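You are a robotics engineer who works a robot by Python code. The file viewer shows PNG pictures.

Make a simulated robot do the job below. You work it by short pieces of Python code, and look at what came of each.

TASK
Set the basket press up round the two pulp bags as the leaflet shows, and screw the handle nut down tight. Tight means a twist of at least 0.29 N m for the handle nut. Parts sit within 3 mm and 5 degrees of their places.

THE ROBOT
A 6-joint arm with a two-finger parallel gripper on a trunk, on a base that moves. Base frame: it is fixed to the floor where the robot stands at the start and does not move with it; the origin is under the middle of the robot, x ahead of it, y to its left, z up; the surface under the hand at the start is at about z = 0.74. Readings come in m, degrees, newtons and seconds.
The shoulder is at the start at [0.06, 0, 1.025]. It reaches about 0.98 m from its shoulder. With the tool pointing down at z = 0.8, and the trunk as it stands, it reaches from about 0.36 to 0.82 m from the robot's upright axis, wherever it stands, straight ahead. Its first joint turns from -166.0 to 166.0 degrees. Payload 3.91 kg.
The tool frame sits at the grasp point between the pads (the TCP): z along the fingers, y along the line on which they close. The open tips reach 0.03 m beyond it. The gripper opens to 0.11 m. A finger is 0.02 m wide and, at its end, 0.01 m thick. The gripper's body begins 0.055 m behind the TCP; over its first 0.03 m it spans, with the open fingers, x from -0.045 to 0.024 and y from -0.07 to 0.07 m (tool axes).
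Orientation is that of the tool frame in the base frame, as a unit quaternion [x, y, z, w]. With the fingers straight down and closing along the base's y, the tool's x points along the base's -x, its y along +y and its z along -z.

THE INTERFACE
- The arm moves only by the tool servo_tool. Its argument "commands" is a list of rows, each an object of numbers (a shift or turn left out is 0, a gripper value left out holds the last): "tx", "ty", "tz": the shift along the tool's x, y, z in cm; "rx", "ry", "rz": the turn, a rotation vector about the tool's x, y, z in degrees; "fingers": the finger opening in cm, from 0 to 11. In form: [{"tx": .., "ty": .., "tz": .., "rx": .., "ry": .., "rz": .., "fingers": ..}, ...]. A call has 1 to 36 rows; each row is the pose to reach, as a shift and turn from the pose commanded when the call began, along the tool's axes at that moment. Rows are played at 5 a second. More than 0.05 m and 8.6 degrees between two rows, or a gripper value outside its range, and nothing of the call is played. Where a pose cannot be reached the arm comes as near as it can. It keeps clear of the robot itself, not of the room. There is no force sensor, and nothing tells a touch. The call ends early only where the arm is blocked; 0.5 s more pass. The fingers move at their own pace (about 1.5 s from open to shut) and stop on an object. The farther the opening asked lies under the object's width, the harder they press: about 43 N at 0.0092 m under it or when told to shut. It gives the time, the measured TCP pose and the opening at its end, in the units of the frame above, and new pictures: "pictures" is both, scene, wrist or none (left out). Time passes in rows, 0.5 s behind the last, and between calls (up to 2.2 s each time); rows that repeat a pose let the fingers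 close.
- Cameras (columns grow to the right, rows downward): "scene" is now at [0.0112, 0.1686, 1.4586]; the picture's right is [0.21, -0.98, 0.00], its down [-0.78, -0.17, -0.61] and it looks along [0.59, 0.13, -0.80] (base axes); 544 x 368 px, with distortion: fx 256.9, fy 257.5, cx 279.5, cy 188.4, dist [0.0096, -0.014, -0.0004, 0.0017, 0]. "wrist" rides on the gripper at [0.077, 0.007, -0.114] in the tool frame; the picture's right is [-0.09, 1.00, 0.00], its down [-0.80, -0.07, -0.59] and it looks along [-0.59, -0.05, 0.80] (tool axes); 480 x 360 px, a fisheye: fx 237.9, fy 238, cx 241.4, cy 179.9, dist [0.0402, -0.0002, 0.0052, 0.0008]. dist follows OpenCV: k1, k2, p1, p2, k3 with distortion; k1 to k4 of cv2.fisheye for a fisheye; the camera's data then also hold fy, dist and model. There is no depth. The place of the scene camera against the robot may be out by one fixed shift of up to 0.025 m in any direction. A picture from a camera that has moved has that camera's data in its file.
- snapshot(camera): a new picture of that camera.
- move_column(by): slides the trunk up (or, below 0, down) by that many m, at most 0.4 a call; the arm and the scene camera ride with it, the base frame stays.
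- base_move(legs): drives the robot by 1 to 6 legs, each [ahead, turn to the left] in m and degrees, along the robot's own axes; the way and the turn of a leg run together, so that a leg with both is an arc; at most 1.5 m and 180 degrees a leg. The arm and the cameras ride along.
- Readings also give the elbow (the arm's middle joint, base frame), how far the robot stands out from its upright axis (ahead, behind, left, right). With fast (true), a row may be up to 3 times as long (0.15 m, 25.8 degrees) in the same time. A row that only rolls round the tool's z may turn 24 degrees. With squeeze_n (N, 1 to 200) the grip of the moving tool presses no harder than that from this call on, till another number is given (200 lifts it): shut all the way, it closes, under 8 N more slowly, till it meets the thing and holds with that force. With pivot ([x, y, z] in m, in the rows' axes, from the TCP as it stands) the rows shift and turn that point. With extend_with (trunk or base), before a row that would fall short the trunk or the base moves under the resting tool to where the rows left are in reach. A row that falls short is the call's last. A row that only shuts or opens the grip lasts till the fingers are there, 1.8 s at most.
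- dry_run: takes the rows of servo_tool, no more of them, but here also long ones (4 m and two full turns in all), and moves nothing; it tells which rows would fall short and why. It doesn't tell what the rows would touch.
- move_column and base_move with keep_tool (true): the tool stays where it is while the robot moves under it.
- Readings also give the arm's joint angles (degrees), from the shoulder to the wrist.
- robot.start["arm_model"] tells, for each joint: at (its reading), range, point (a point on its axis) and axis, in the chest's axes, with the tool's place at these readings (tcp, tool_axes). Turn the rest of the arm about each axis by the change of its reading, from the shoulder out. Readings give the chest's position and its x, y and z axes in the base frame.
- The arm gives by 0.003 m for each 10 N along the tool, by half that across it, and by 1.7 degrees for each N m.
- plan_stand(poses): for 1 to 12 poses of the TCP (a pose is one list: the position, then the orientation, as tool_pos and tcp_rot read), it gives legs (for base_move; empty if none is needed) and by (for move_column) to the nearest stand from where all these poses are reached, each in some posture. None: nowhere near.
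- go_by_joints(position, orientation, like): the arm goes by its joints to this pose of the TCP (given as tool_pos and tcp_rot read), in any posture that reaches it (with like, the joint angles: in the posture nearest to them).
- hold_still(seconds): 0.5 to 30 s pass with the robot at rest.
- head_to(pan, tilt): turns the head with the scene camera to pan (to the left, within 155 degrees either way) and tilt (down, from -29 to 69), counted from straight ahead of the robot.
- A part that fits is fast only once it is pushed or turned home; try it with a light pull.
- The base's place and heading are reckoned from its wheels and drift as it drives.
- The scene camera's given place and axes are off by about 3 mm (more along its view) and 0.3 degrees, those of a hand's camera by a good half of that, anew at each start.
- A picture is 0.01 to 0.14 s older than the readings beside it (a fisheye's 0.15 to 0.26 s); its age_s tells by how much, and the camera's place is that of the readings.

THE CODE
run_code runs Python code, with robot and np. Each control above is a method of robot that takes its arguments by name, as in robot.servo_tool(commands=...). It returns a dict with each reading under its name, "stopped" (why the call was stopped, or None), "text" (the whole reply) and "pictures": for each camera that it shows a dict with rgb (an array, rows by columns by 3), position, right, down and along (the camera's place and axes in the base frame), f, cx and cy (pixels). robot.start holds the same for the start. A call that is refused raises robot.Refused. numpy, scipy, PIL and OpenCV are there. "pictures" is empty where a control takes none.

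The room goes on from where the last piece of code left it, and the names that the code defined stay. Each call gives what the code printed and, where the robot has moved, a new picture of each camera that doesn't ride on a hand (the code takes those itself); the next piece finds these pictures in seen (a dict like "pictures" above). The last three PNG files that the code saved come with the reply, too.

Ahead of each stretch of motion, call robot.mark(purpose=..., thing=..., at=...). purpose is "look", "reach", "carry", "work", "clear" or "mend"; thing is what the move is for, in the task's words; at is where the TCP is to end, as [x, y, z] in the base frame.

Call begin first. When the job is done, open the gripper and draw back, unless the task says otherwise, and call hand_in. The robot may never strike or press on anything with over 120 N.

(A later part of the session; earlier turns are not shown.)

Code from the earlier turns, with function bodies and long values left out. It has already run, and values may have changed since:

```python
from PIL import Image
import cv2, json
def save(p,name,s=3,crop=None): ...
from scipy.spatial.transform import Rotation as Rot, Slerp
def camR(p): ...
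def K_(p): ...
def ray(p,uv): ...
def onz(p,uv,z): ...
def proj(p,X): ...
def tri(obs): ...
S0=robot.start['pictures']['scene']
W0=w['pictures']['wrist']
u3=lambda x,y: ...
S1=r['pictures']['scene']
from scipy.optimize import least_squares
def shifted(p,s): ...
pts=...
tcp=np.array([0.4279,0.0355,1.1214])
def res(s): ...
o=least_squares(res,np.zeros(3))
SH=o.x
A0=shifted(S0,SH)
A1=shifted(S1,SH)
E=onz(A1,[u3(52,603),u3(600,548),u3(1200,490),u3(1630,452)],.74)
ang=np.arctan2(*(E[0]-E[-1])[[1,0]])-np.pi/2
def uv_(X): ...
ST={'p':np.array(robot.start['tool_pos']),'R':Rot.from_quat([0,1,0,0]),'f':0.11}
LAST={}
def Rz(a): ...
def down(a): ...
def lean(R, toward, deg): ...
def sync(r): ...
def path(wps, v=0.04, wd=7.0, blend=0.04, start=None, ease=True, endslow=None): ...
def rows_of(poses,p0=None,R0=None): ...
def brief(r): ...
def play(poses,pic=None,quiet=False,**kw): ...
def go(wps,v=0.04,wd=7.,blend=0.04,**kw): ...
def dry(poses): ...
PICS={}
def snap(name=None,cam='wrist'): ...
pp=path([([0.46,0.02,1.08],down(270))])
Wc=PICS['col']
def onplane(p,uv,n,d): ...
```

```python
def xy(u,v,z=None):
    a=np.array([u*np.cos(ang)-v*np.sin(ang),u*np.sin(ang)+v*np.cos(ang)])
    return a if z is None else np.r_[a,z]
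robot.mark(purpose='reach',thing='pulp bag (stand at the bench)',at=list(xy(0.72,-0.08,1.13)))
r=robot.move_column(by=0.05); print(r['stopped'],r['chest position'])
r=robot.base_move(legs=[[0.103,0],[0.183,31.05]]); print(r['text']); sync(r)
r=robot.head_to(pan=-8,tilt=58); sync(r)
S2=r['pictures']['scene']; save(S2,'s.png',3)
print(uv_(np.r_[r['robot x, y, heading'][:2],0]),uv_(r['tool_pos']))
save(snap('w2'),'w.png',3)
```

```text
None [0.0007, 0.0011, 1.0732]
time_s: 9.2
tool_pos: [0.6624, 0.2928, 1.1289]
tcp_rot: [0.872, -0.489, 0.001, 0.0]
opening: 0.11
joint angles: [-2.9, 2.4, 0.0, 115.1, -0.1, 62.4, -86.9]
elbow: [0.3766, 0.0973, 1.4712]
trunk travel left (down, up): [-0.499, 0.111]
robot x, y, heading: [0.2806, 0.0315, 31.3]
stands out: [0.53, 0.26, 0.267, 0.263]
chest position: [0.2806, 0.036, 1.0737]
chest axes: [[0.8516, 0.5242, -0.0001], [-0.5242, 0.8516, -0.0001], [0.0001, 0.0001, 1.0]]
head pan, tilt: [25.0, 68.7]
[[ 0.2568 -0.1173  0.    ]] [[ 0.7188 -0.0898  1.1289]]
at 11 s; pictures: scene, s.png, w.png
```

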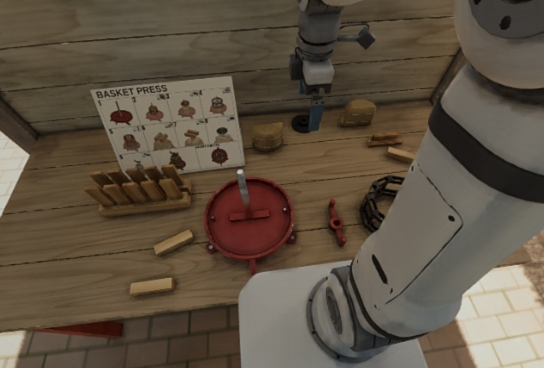

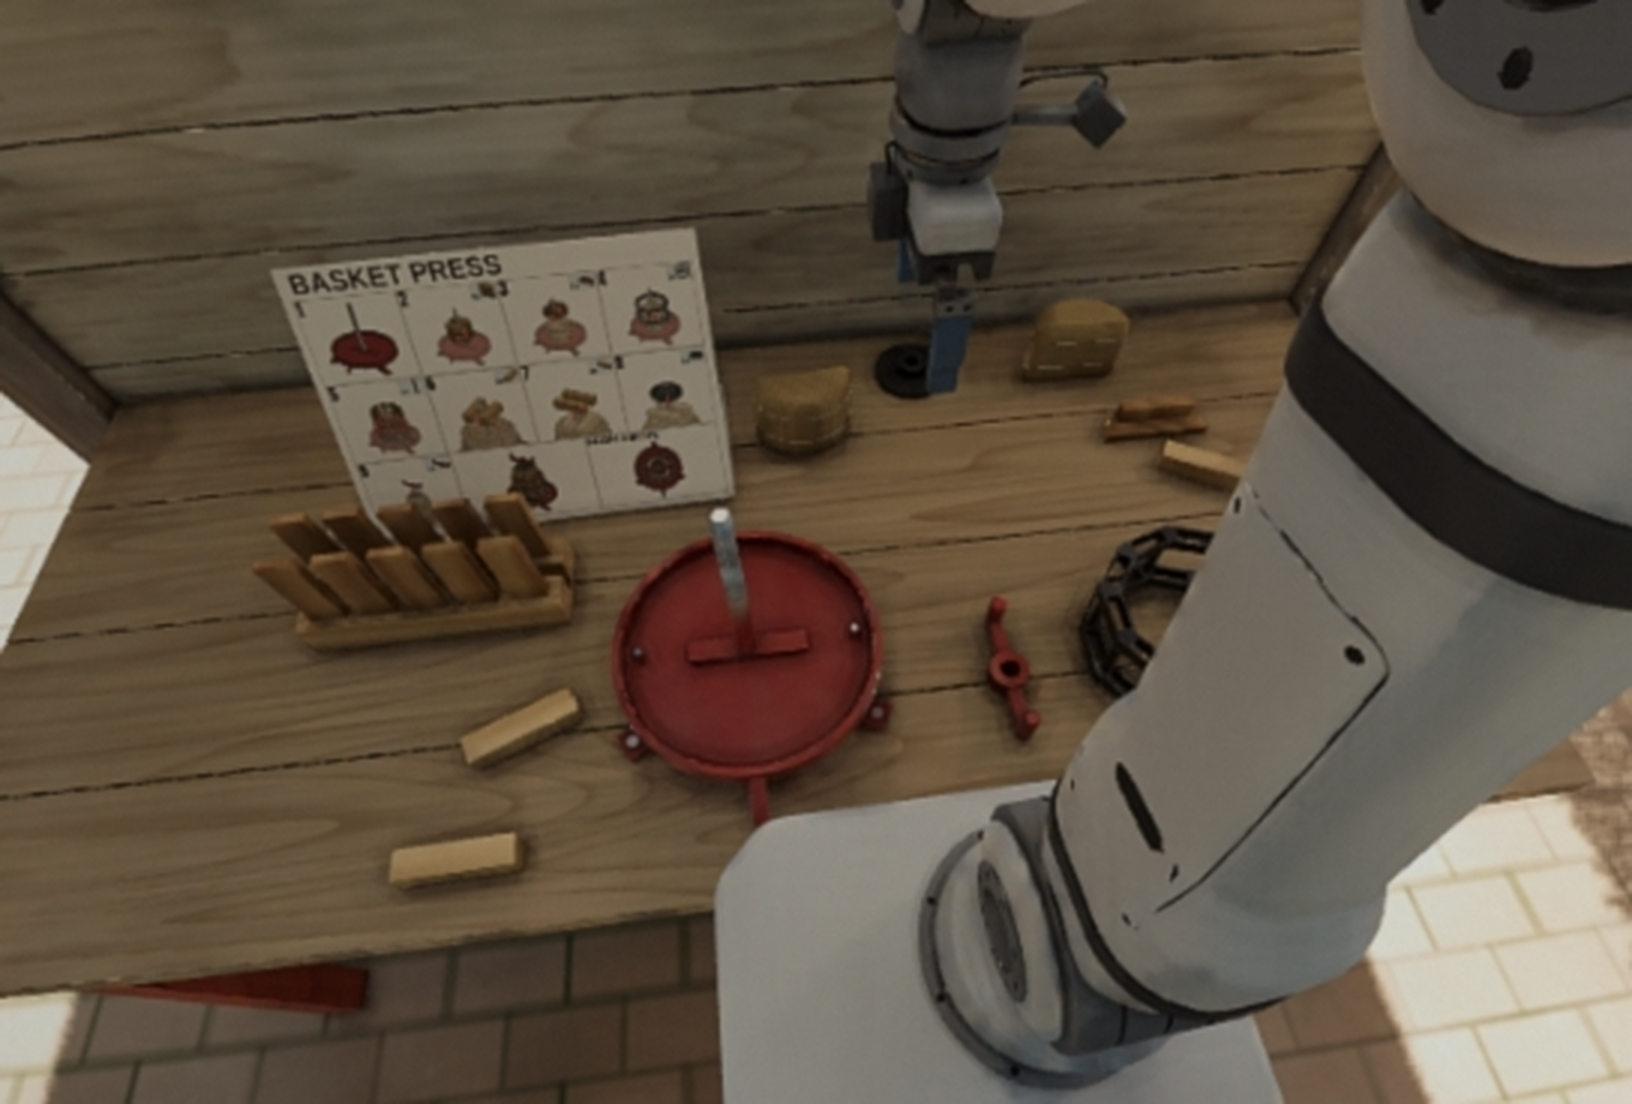

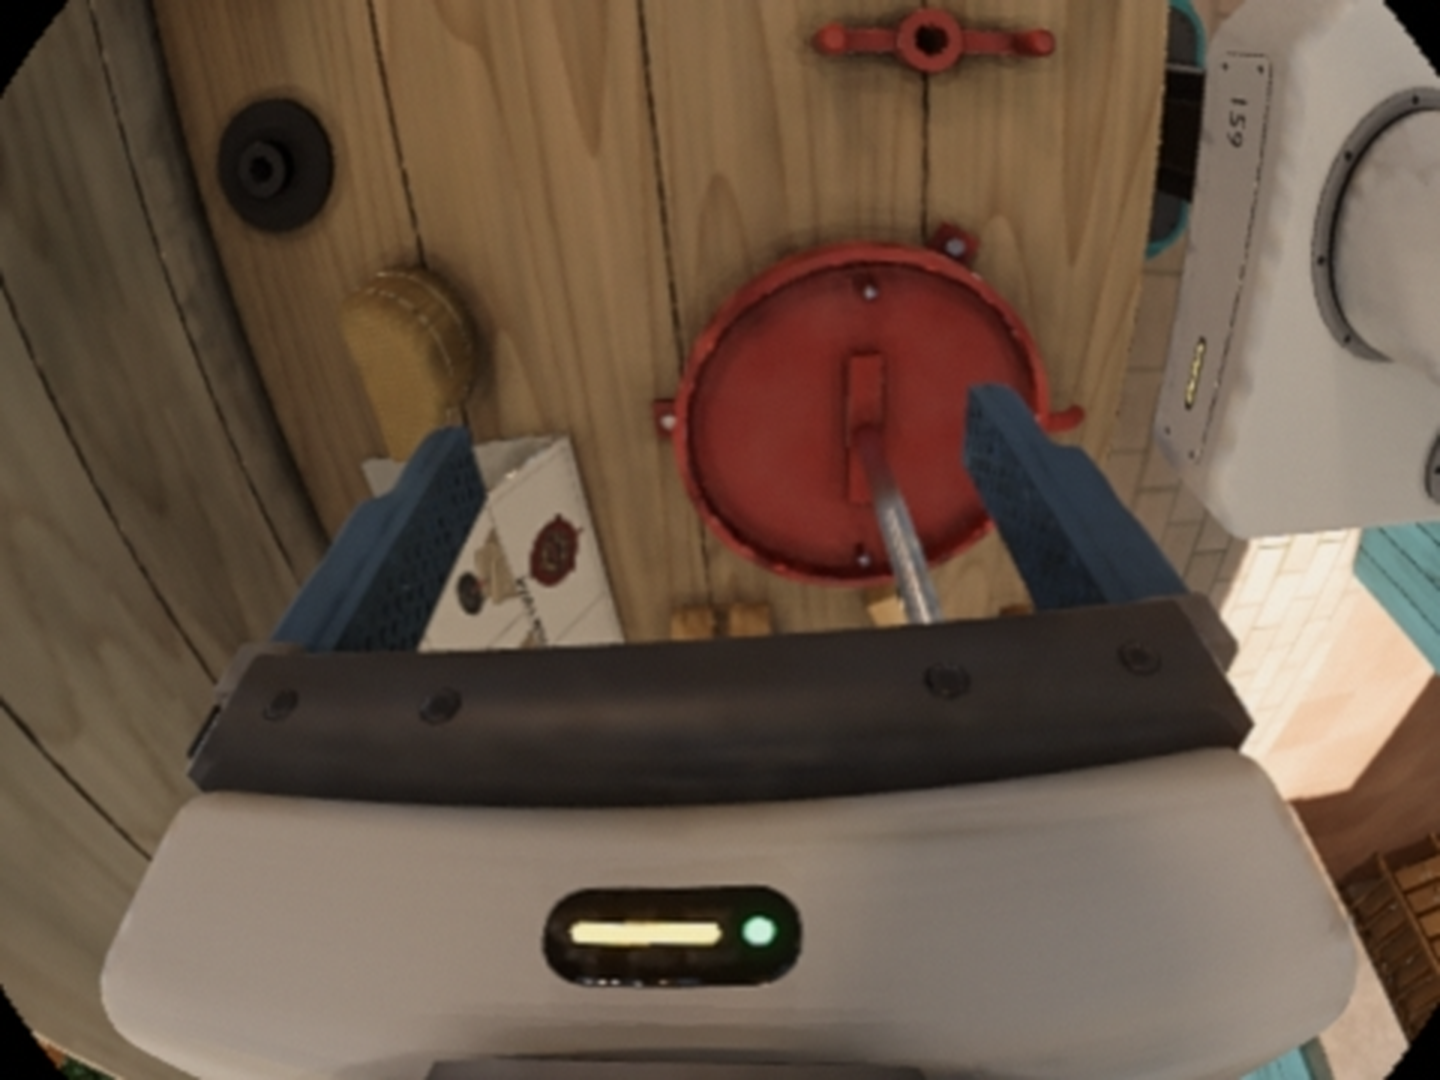

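```python
TB=Rz(-np.degrees(ang))  # base -> bench axes
def toT(p):
    q=dict(p)
    for k in ('position','right','down','along'): q[k]=TB.apply(np.array(p[k],float))
    return q
def meas(r=None):
    r=r or LAST; return TB.apply(r['tool_pos']),TB*Rot.from_quat(r['tcp_rot'])
def sync(r):
    LAST.update(r); ST['p'],ST['R']=meas(r)
def brief(r):
    p,R=meas(r); e=p-ST['p']; a=np.degrees((R*ST['R'].inv()).as_rotvec())
    print('t',r['time_s'],'pos',p,'err mm',np.round(e*1000,1),'deg',np.round(a,1),'open',r['opening'],'J',r['joint angles'],'chestz',r['chest position'][2],'STOP:' if r['stopped'] else '',r['stopped'] or '')
SHT=Rz(31.4).apply(SH)
def snap(name=None,cam='wrist'):
    p=robot.snapshot(camera=cam)['pictures'][cam]
    if cam=='scene': p=shifted(p,SHT)
    p=toT(p); p['tool']=meas()+(LAST.get('opening'),)
    if name: PICS[name]=p
    return p
def mark(purpose,thing,at): robot.mark(purpose=purpose,thing=thing,at=[float(x) for x in TB.inv().apply(np.array(at,float))])
sync(LAST); brief(LAST)
for k in ('w2',): PICS[k]=toT(PICS[k]); PICS[k]['tool']=meas()+(0.11,)
W2=PICS['w2']; B2=toT(shifted(S2,SHT)); B0=toT(A0); B1=toT(A1); T0=toT(W0); Tc=toT(Wc)
def grid(p,name,crop,s,step=10,marks=(),lines=(),gain=1.0,gamma=1.0):
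    from PIL import ImageDraw
    a=(np.clip((p['rgb']/255.)**gamma*gain,0,1)*255).astype(np.uint8)
    im=Image.fromarray(a).crop(crop); im=im.resize((int(im.width*s),int(im.height*s)),Image.BICUBIC); d=ImageDraw.Draw(im)
    T=lambda q:((q[0]-crop[0]+.5)*s,(q[1]-crop[1]+.5)*s)
    if step:
        for x in range(int(np.ceil(crop[0]/step))*step,crop[2],step):
            X=T((x,0))[0]; d.line([(X,0),(X,8)],fill='yellow'); d.text((X+2,8),str(x),fill='yellow')
        for y in range(int(np.ceil(crop[1]/step))*step,crop[3],step):
            Y=T((0,y))[1]; d.line([(0,Y),(8,Y)],fill='yellow'); d.text((10,Y-5),str(y),fill='yellow')
    for m in marks:
        x,y=T(proj(p,m)); d.ellipse([x-2,y-2,x+2,y+2],fill='cyan')
    for l in lines:
        l=np.array(l,float); dense=np.concatenate([np.linspace(l[i],l[i+1],6) for i in range(len(l)-1)])
        d.line([T(q) for q in proj(p,dense)],fill=(0,255,255),width=1)
    if name: im.save(name)
    p['_crop']=(crop,s)
    return im
def px(crop,s): return lambda x,y:(x/s+crop[0]-.5,y/s+crop[1]-.5)
tp,tR=meas()
def tool_pt(p,uv,y):  # intersect with plane tool-y = y
    n=tR.apply([0,1,0]); return tR.inv().apply(onplane(p,uv,n,n@tp+y)-tp)
print('tool y',tR.apply([0,1,0]))
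for n,uv,y in [('cam bottom',(1098,148),.007+.012),('cam right',(1126,117),.019),('cam top',(1098,85),.019),('cam left',(1072,117),.019),('box',(868,165),.02),('box',(875,240),.02),('white',(910,210),.075),('white',(1001,210),.075),('white',(915,252),.075),('white',(997,250),.075),('rail',(918,282),.07),('rail',(990,278),.07),('tip',(928,390),.065),('tip',(957,390),.065),('step',(930,367),.067),('fing',(935,318),.073),('fing',(970,318),.073),('wrist',(890,120),0),('wrist',(1015,120),0),('wrist',(895,60),0),('wrist',(1022,60),0)]:
    print(n,tool_pt(B2,u3(*uv),y))
grid(B2,'a.png',(270,0,390,140),7)
grid(B0,'b.png',(345,50,480,170),8)
for n,a,b in [('pinR',(855,628),(870,292)),('pinL',(638,653),(863,558)),('boltR',(878,712),(955,246)),('nut',(1010,668),(930,38)),('washer',(910,355),(262,167))]:
    print(n,tri([(B2,u3(*a)),(W2,u3(*b))]))
```

```text
t 10.6 pos [ 0.7188 -0.0898  1.1289] err mm [0. 0. 0.] deg [0. 0. 0.] open 0.11 J [-2.8, 2.4, 0.0, 115.1, -0.1, 62.4, -86.9] chestz 1.0737  
tool y [-1.     -0.0084 -0.001 ]
cam bottom [ 0.0801  0.019  -0.112 ]
cam right [ 0.0916  0.019  -0.129 ]
cam top [ 0.0696  0.019  -0.1479]
cam left [ 0.0592  0.019  -0.1314]
box [-0.0571  0.02   -0.1138]
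box [-0.0511  0.02   -0.0648]
white [-0.0433  0.075  -0.1204]
white [ 0.007   0.075  -0.1157]
white [-0.0384  0.075  -0.0944]
white [ 0.0092  0.075  -0.0909]
rail [-0.0336  0.07   -0.0701]
rail [ 0.0102  0.07   -0.0682]
tip [-0.0172  0.065   0.0253]
tip [0.0039 0.065  0.0283]
step [-0.0186  0.067   0.0017]
fing [-0.0213  0.073  -0.0447]
fing [ 0.0012  0.073  -0.042 ]
wrist [-0.0417  0.     -0.1273]
wrist [ 0.033   0.     -0.1217]
wrist [-0.0407 -0.     -0.159 ]
wrist [ 0.0305  0.     -0.1543]
pinR (array([ 0.6307, -0.0254,  0.7964]), [array([0.6, 0.3]), array([-0.5,  0.9])])
pinL (array([0.6308, 0.1945, 0.7938]), [array([0.7, 0.5]), array([-0.5,  0.9])])
boltR (array([ 0.5588, -0.0412,  0.7423]), [array([0.9, 0.3]), array([-0.6,  1.1])])
nut (array([ 0.5831, -0.1848,  0.759 ]), [array([1.3, 0.2]), array([-0.7,  1.9])])
washer (array([ 1.0533, -0.1631,  0.7543]), [array([1.1, 0.8]), array([-1.1,  2.3])])
at 11 s; pictures: a.png, b.png
```

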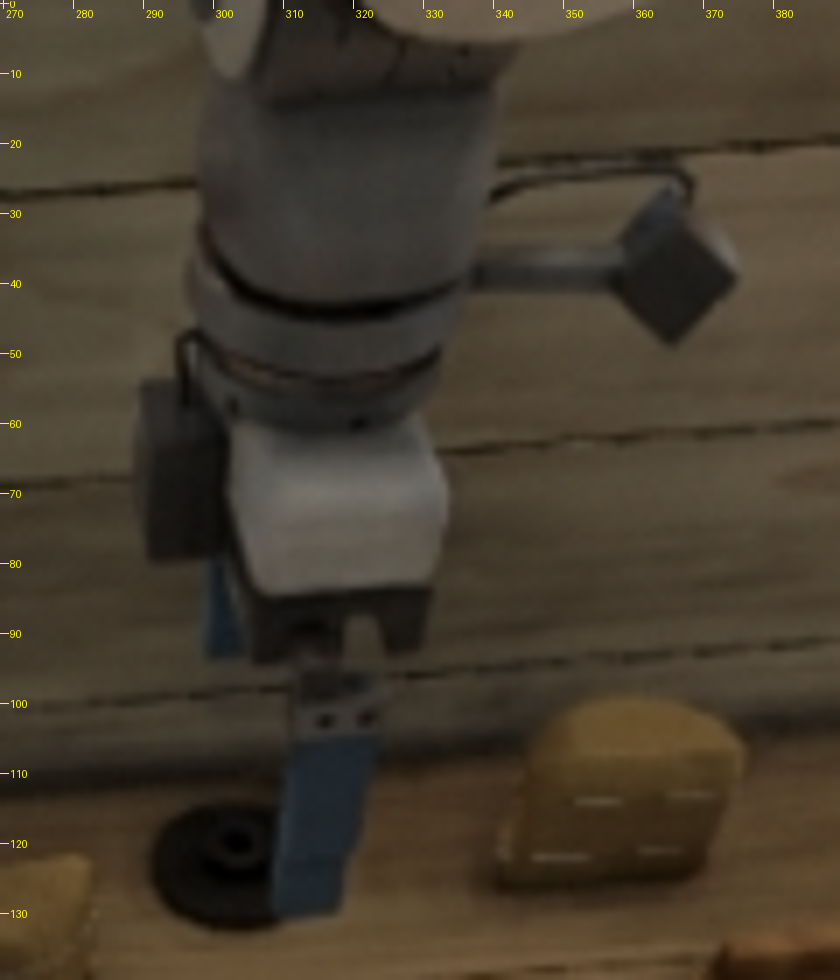

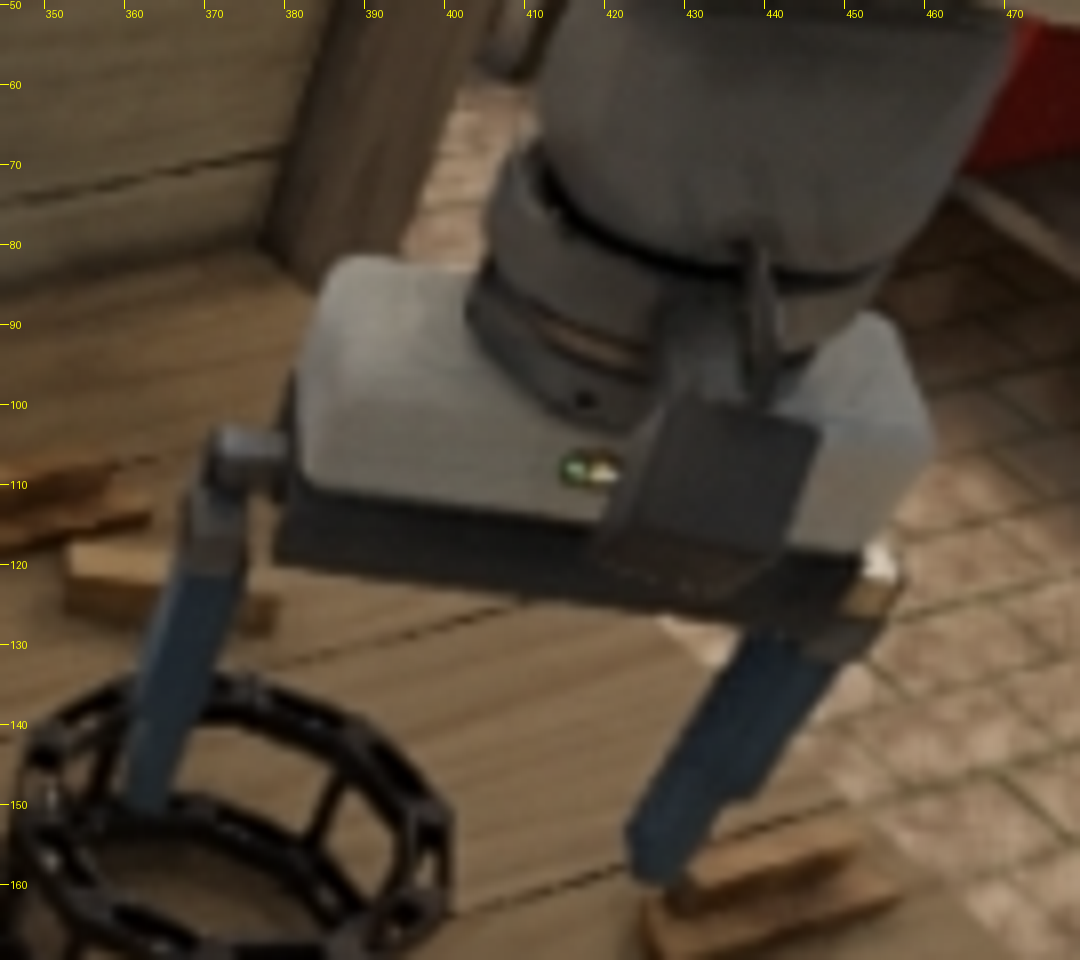

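```python
def tool_x(p,uv,x):
    tp,tR=p['tool'][:2]; n=tR.apply([1,0,0]); return tR.inv().apply(onplane(p,uv,n,n@tp+x)-tp)
print('cam in tool',tR.inv().apply(W2['position']-tp), tR.inv().apply(camR(W2).T))
for n,uv,x in [('rail',(188,772),.022),('rail',(1252,722),.022),('rail',(258,655),.022),('rail',(1185,600),.022),('white',(102,985),.024),('white',(1357,965),.024),('white',(200,795),.024),('tipL in',(468,428),.01),('tipL out',(432,432),.01),('tipR in',(970,388),.01),('tipR out',(1005,385),.01),('stepL',(392,492),.01),('stepL',(360,505),.01),('stepR',(1055,445),.01),('stepR',(1085,450),.01),('rootL',(275,640),.01),('rootR',(1180,595),.01),('tipL in back',(487,493),-.01),('tipR in back',(963,460),-.01)]:
    print(n,tool_x(W2,u3(*uv),x))
grid(W2,'a.png',(70,110,190,230),8,gamma=.7); grid(W2,'b.png',(300,110,420,230),8,gamma=.7)
print('spindle top'); print(tri([(B2,u3(721,514)),(B1,u3(879,97)),(B0,u3(713,402))]))
for z in (1.0,1.02,1.04): print(onz(B2,u3(721,514),z))
print('leaf',onz(B2,[u3(733,497),u3(545,520)],.74),tri([(B2,u3(695,228)),(B0,u3(627,204))]),tri([(B2,u3(272,268)),(B0,u3(224,279))]))
print('back',onz(W2,[u3(155,0),u3(200,200),u3(250,360)],.74),onz(B2,[u3(120,408),u3(800,343),u3(1290,300)],.74))
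print('edge',onz(W2,[u3(1168,0),u3(1145,250)],.74))
```

```text
cam in tool [ 0.0757  0.0079 -0.115 ] [[-0.0891  0.996   0.0008]
 [-0.8005 -0.0712 -0.5951]
 [-0.5927 -0.0537  0.8036]]
rail [ 0.022  -0.0578 -0.0788]
rail [ 0.022   0.0559 -0.0789]
rail [ 0.022  -0.0575 -0.0597]
rail [ 0.022   0.0572 -0.0603]
white [ 0.024  -0.0527 -0.105 ]
white [ 0.024   0.0519 -0.1053]
white [ 0.024  -0.0518 -0.0829]
tipL in [ 0.01   -0.0564  0.0239]
tipL out [ 0.01   -0.0657  0.0241]
tipR in [0.01   0.0554 0.0234]
tipR out [0.01   0.0638 0.0243]
stepL [ 0.01   -0.0653 -0.0014]
stepL [ 0.01   -0.0713 -0.0052]
stepR [ 0.01    0.0647 -0.003 ]
stepR [ 0.01    0.07   -0.0054]
rootL [ 0.01   -0.0704 -0.044 ]
rootR [ 0.01    0.0679 -0.047 ]
tipL in back [-0.01   -0.0585  0.0279]
tipR in back [-0.01    0.0563  0.0264]
spindle top
(array([0.621 , 0.0822, 1.0269]), [array([0.5, 0.2]), array([-0.1, -0.3]), array([-0.3,  0. ])])
[0.6417 0.0858 1.    ]
[0.6269 0.0839 1.02  ]
[0.6121 0.082  1.04  ]
leaf [[0.858  0.0951 0.74  ]
 [0.8521 0.3216 0.74  ]] (array([0.9898, 0.0943, 1.0156]), [array([-0., -0.]), array([0., 0.])]) (array([0.9836, 0.5076, 1.013 ]), [array([0.1, 0.1]), array([-0.1, -0.1])])
back [[ 1.1205 -0.3204  0.74  ]
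 [ 1.1258 -0.158   0.74  ]
 [ 1.1291 -0.0167  0.74  ]] [[ 1.1108  0.9027  0.74  ]
 [ 1.1171 -0.0135  0.74  ]
 [ 1.1145 -0.7357  0.74  ]]
edge [[ 0.4006 -0.2322  0.74  ]
 [ 0.4005 -0.0441  0.74  ]]
at 11 s; pictures: a.png, b.png
```

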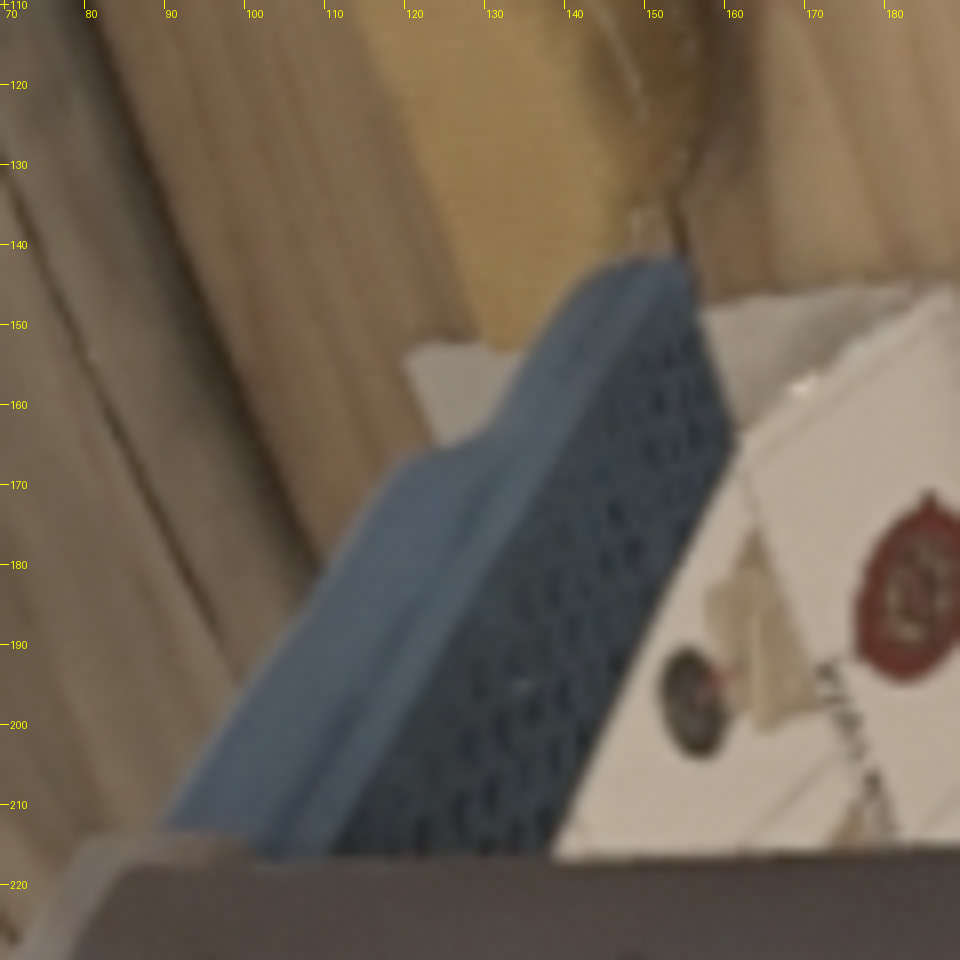

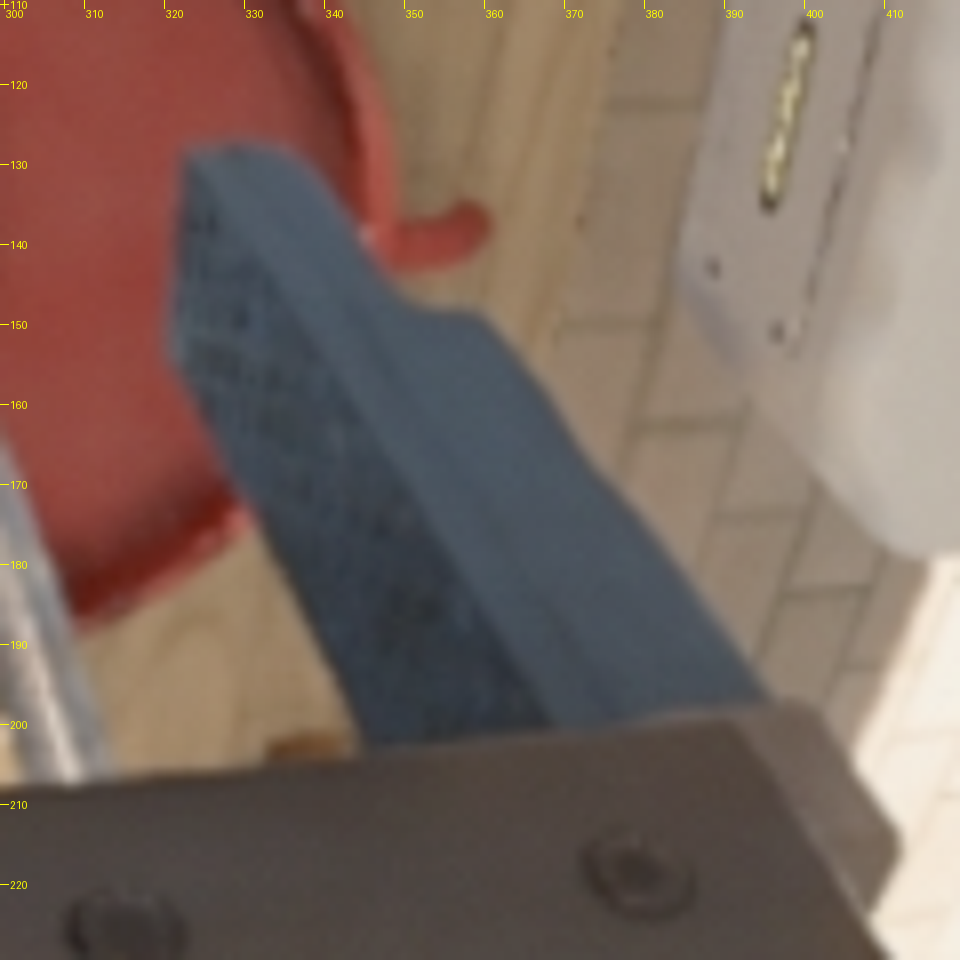

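```python
def gboxes(f):
    h=f/2
    B={'rail':((-.024,-.058,-.08),(.024,.058,-.055)),'white':((-.026,-.056,-.112),(.026,.056,-.08)),'box':((-.047,-.022,-.112),(-.024,.022,-.058)),
       'wrist':((-.038,-.038,-.21),(.038,.038,-.112)),'cam':((.063,-.008,-.148),(.102,.022,-.105)),'stalk':((.03,-.005,-.135),(.07,.019,-.118))}
    for s,n in((1,'+'),(-1,'-')):
        a,b=sorted((s*h,s*(h+.01))); B['tip'+n]=((-.01,a,0),(.01,b,.03))
        a,b=sorted((s*h,s*(h+.015))); B['fin'+n]=((-.01,a,-.06),(.01,b,0))
    return B
def clear(pose,pts,skip=()):
    p,R,f=pose; q=R.inv().apply(pts-p); best=(9,None)
    for n,(lo,hi) in gboxes(f).items():
        if n[:3] in skip or n in skip: continue
        lo=np.array(lo);hi=np.array(hi); d=np.abs(q-(lo+hi)/2)-(hi-lo)/2
        s=(np.linalg.norm(np.maximum(d,0),axis=1)+np.minimum(d.max(1),0)).min()
        if s<best[0]: best=(s,n)
    return best
def cyl(c,r,z0,z1,dz=.003,n=16,cap=True):
    a=np.linspace(0,2*np.pi,n,endpoint=False); P=[[c[0]+r*np.cos(t),c[1]+r*np.sin(t),z] for t in a for z in np.r_[np.arange(z0,z1,dz),z1]]
    if cap: P+=[[c[0]+rr*np.cos(t),c[1]+rr*np.sin(t),z1] for t in a for rr in np.arange(0,r,.005)]
    return np.array(P)
def quad(o,a,b,d=.008):
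    o,a,b=map(np.array,(o,a,b)); return np.array([o+a*s+b*t for s in np.linspace(0,1,int(np.linalg.norm(a)/d)+2) for t in np.linspace(0,1,int(np.linalg.norm(b)/d)+2)])
def boxpts(lo,hi,d=.006):
    lo=np.array(lo,float);hi=np.array(hi,float);e=np.diag(hi-lo);P=[]
    for i in range(3):
        j,k=(i+1)%3,(i+2)%3; P+=[quad(lo,e[j],e[k],d),quad(lo+e[i],e[j],e[k],d)]
    return np.concatenate(P)
OBS={'spindle':cyl((.626,.083),.009,.79,1.03),
     'leaflet':np.concatenate([quad((.856,.092,.74),(0,.42,0),(.133,0,.277)),quad((.856,.092,.74),(.16,0,0),(.133,0,.277))]),
     'wall':quad((1.118,-.75,.74),(0,1.0,0),(0,0,.5),.01),
     'rack':boxpts((.715,.28,.74),(.82,.56,.885),.01)}
def check(poses,obs=None,skip=(),sub=2):
    out={}
    D=[]
    prev=(ST['p'],ST['R'],ST['f'])
    for q in poses:
        for t in np.arange(1,sub+1)/sub: D.append((prev[0]+(q[0]-prev[0])*t,prev[1]*Rot.from_rotvec((prev[1].inv()*q[1]).as_rotvec()*t),prev[2]+(q[2]-prev[2])*t))
        prev=q
    for n in (obs or OBS):
        c=[clear(q,OBS[n],skip) for q in D]; i=int(np.argmin([x[0] for x in c]))
        if c[i][0]<0.06: out[n]=(round(float(c[i][0])*1000,1),c[i][1],i//sub)
    return out
R1=lean(down(190),185,40)
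pp=path([([0.76,0.07,1.135],lean(down(225),185,22)),([0.80,0.22,1.09],R1)],blend=.06)
print(len(pp),dry(pp),check(pp))
mark('look','leaflet',[0.80,0.22,1.09])
play(pp)
p=snap('leaf1'); grid(p,'w.png',(0,0,480,230),3.4,step=20,gamma=.9)
```

```text
15 every row is in reach {}
t 14.2 pos [0.7984 0.2199 1.0917] err mm [-1.6 -0.1  1.7] deg [ 0.1 -0.1 -0. ] open 0.11 J [-42.0, 17.7, 0.0, 109.7, -52.9, 29.5, 74.6] chestz 1.0737
at 14 s; pictures: scene, w.png
```

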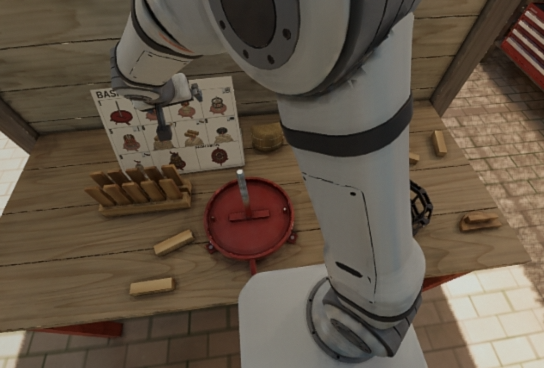

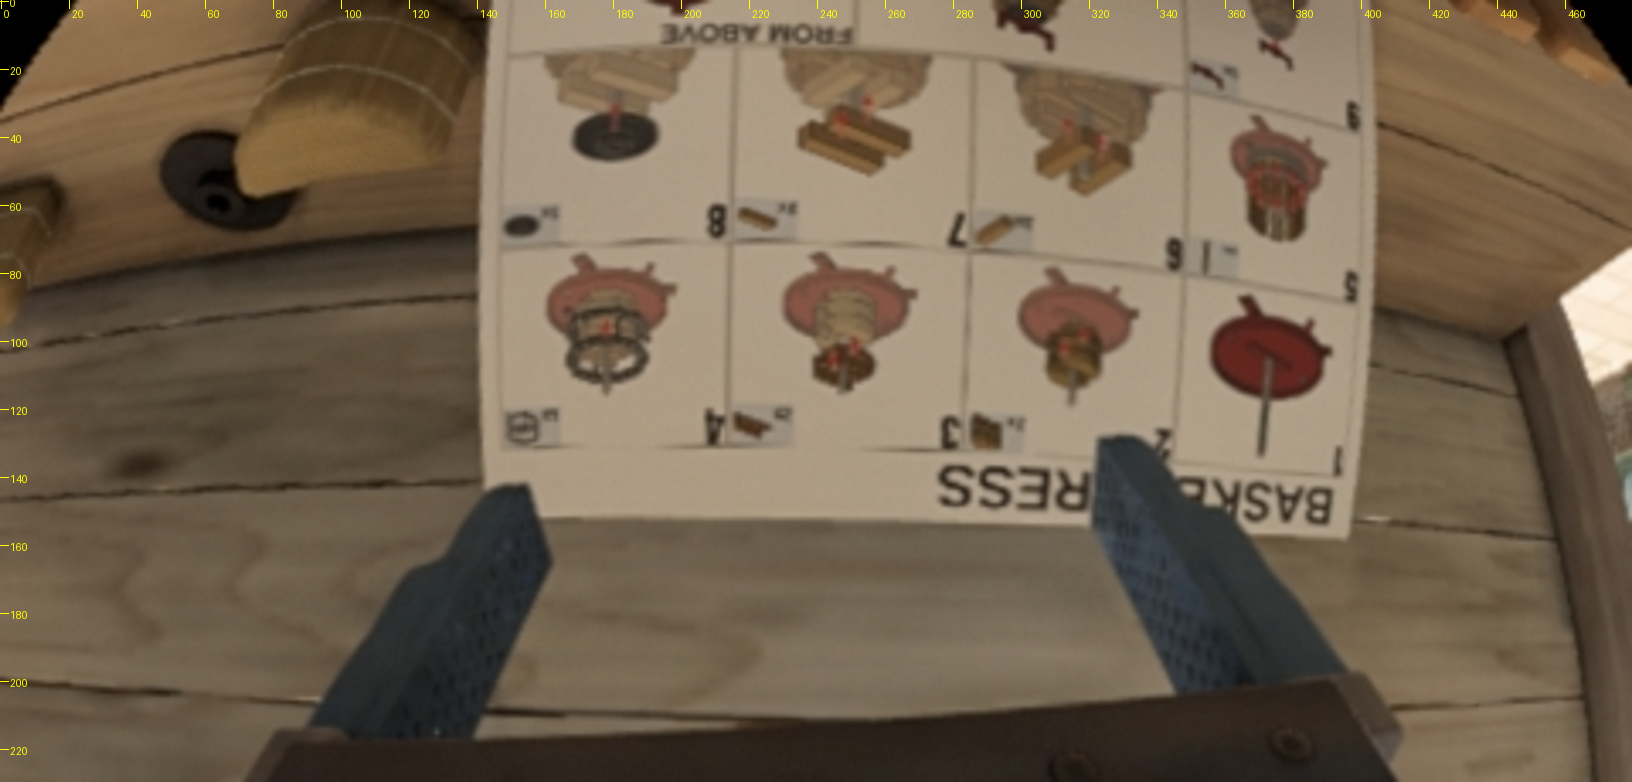

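```python
R2=lean(down(185),182,35)
c=np.array([0.735,0.215,0.935]); P2=c-R2.apply([.077,.007,-.114])
pp=path([(P2,R2)],v=.035)
print(P2,len(pp),dry(pp),check(pp))
mark('look','leaflet',P2)
play(pp)
p=snap('leaf2')
def rect(p,o,a,b,ppm):
    o,a,b=map(np.array,(o,a,b)); w=int(np.linalg.norm(a)*ppm);h=int(np.linalg.norm(b)*ppm)
    s,t=np.meshgrid((np.arange(w)+.5)/w,(np.arange(h)+.5)/h); X=o+s.reshape(-1,1)*a+t.reshape(-1,1)*b
    uv=proj(p,X).astype(np.float32).reshape(h,w,2)
    return cv2.remap(p['rgb'],uv[...,0],uv[...,1],cv2.INTER_LANCZOS4)
def bright(a,g=.8): return (np.clip((a/255.)**g*1.1,0,1)*255).astype(np.uint8)
Image.fromarray(bright(rect(p,(.9473,.515,.93),(0,-.43,0),(-.096,0,-.2),3700))).save('a.png')
Image.fromarray(bright(rect(PICS['leaf1'],(.99,.515,1.02),(0,-.43,0),(-.106,0,-.22),3700))).save('b.png')
grid(p,'w.png',(0,0,480,230),3.4,step=20,gamma=.9)
```

```text
[0.8637 0.2165 0.8859] 8 every row is in reach {'leaflet': (21.6, 'tip-', 7), 'rack': (21.0, 'fin+', 7)}
t 16.2 pos [0.8613 0.2176 0.8875] err mm [-2.4  1.   1.6] deg [-0.3 -0.3  0. ] open 0.11 J [-36.9, 42.9, 0.0, 103.4, -79.5, 20.1, 105.9] chestz 1.0737
at 16 s; pictures: scene, a.png, b.png, w.png
```

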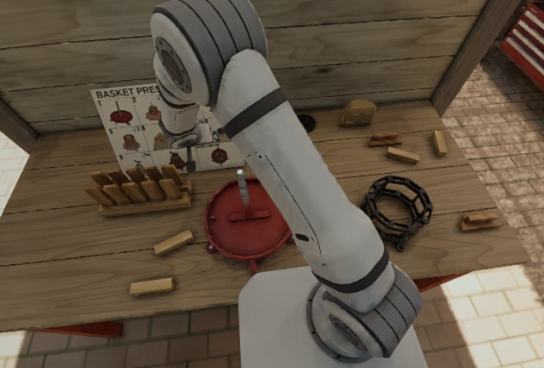

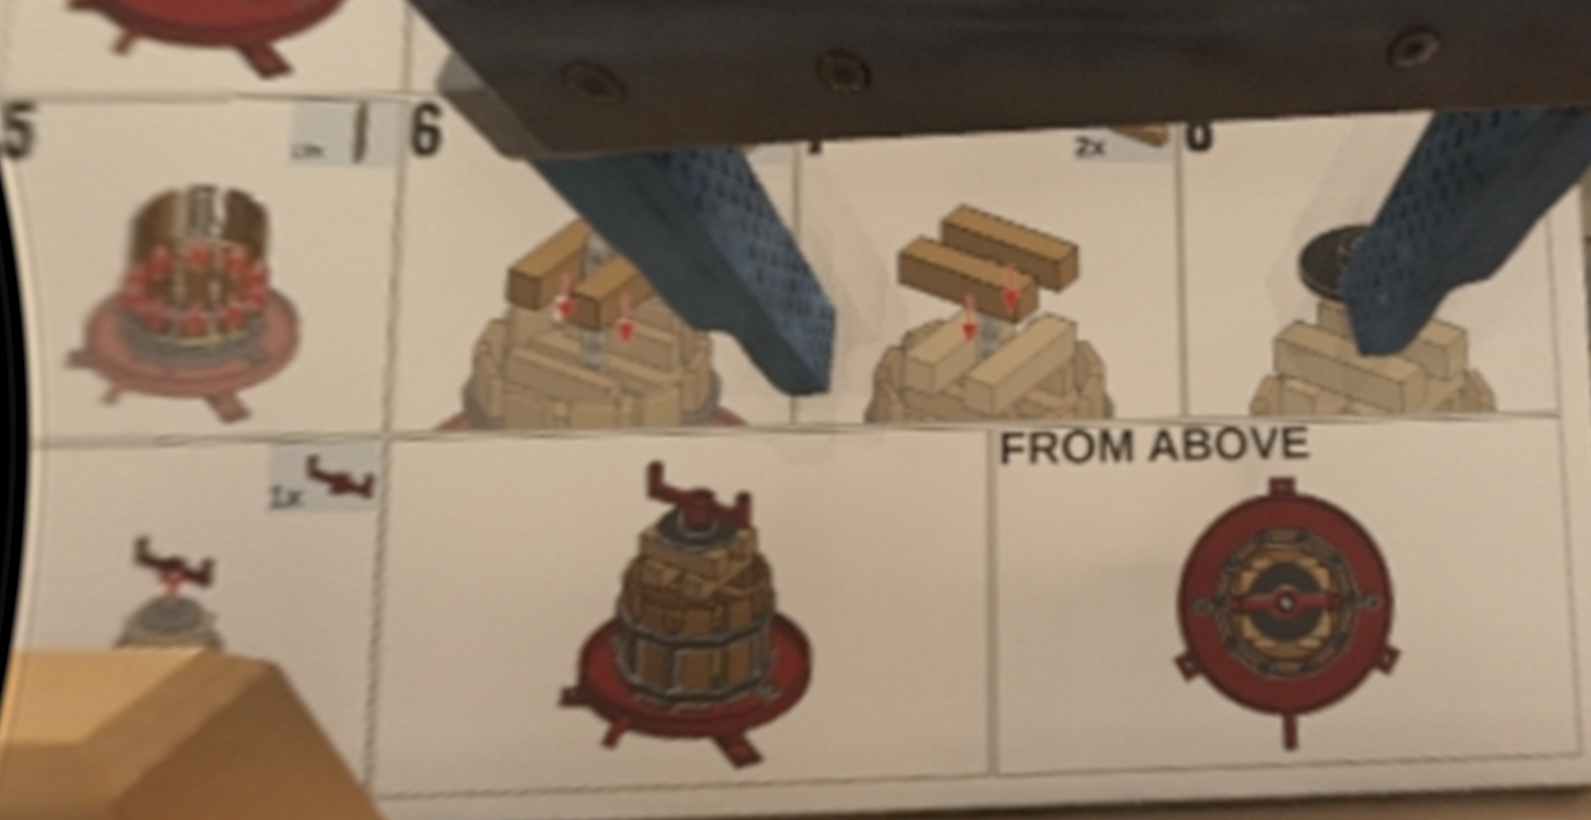

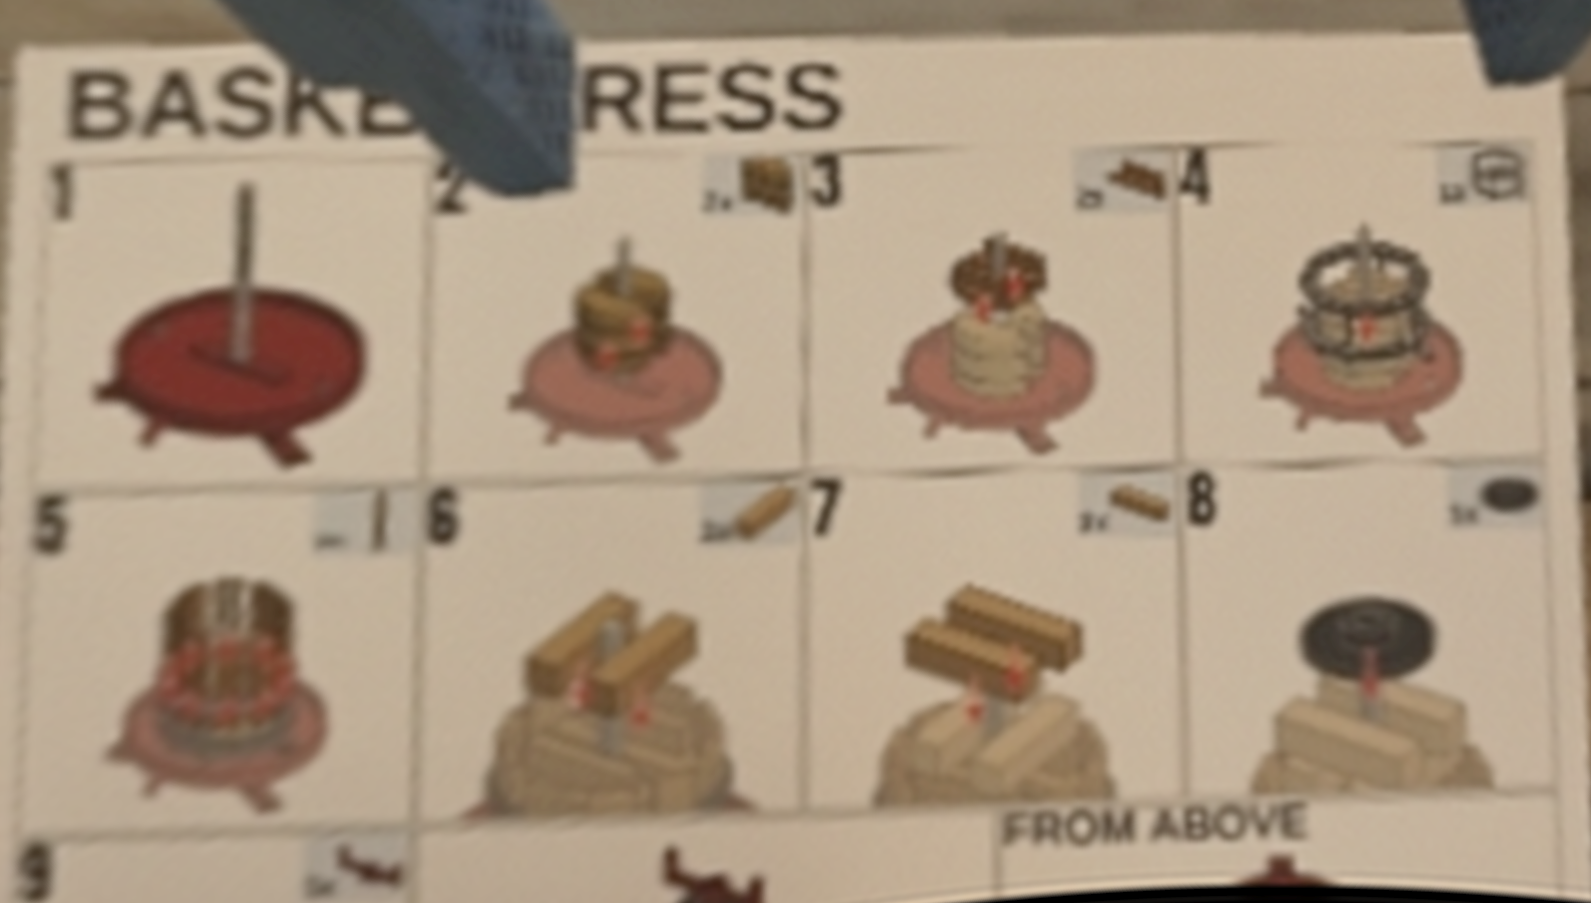

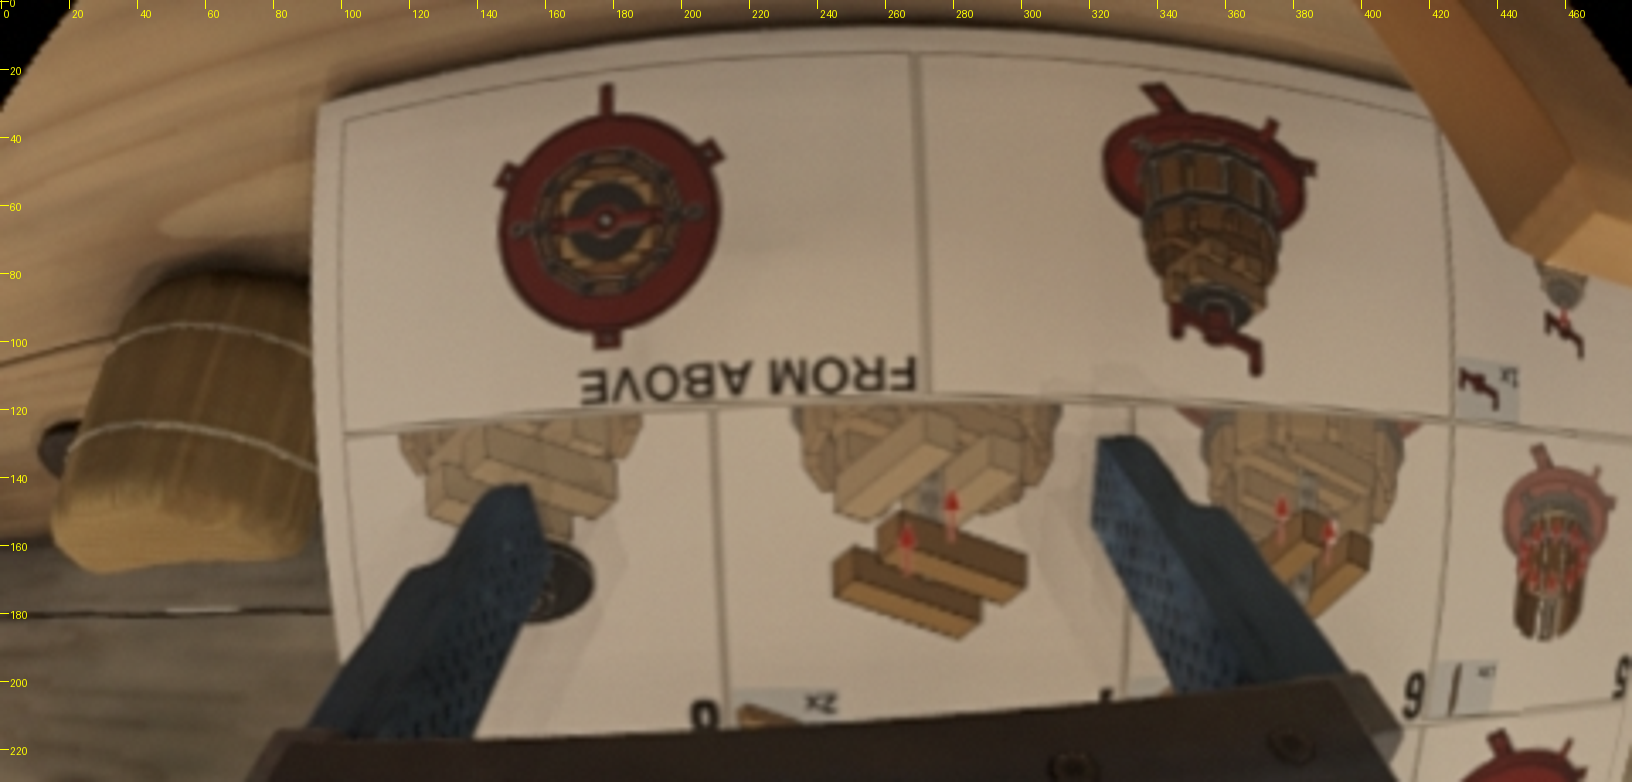

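```python
L2=PICS['leaf2'];L1=PICS['leaf1']
def leafpt(sx,sy): return np.array((.9473,.515,.93))+np.array((0,-1,0))*sx/3700+np.array((-.096,0,-.2))/np.hypot(.096,.2)*sy/3700
def leafcrop(p,x0,y0,x1,y1,k):
    o=leafpt(x0,y0); return bright(rect(p,o,leafpt(x1,y0)-o,leafpt(x0,y1)-o,3700*k))
def hcat(ims,name):
    ims=[i if isinstance(i,Image.Image) else Image.fromarray(i) for i in ims]
    W=sum(i.width for i in ims);H=max(i.height for i in ims);o=Image.new('RGB',(W,H));x=0
    for i in ims:o.paste(i,(x,0));x+=i.width
    o.save(name)
hcat([leafcrop(L2,850,180,1140,440,3),leafcrop(L2,1150,470,1420,760,3)],'a.png')
hcat([leafcrop(L2,450,190,740,440,3),leafcrop(L2,540,450,830,780,2.6)],'b.png')
hcat([grid(W2,None,(105,80,175,165),7,gamma=.8),grid(L1,None,(60,0,150,70),7,gamma=.8),grid(L2,None,(5,65,105,180),5.5,gamma=.8)],'c.png')
```

```text
at 16 s; pictures: a.png, b.png, c.png
```

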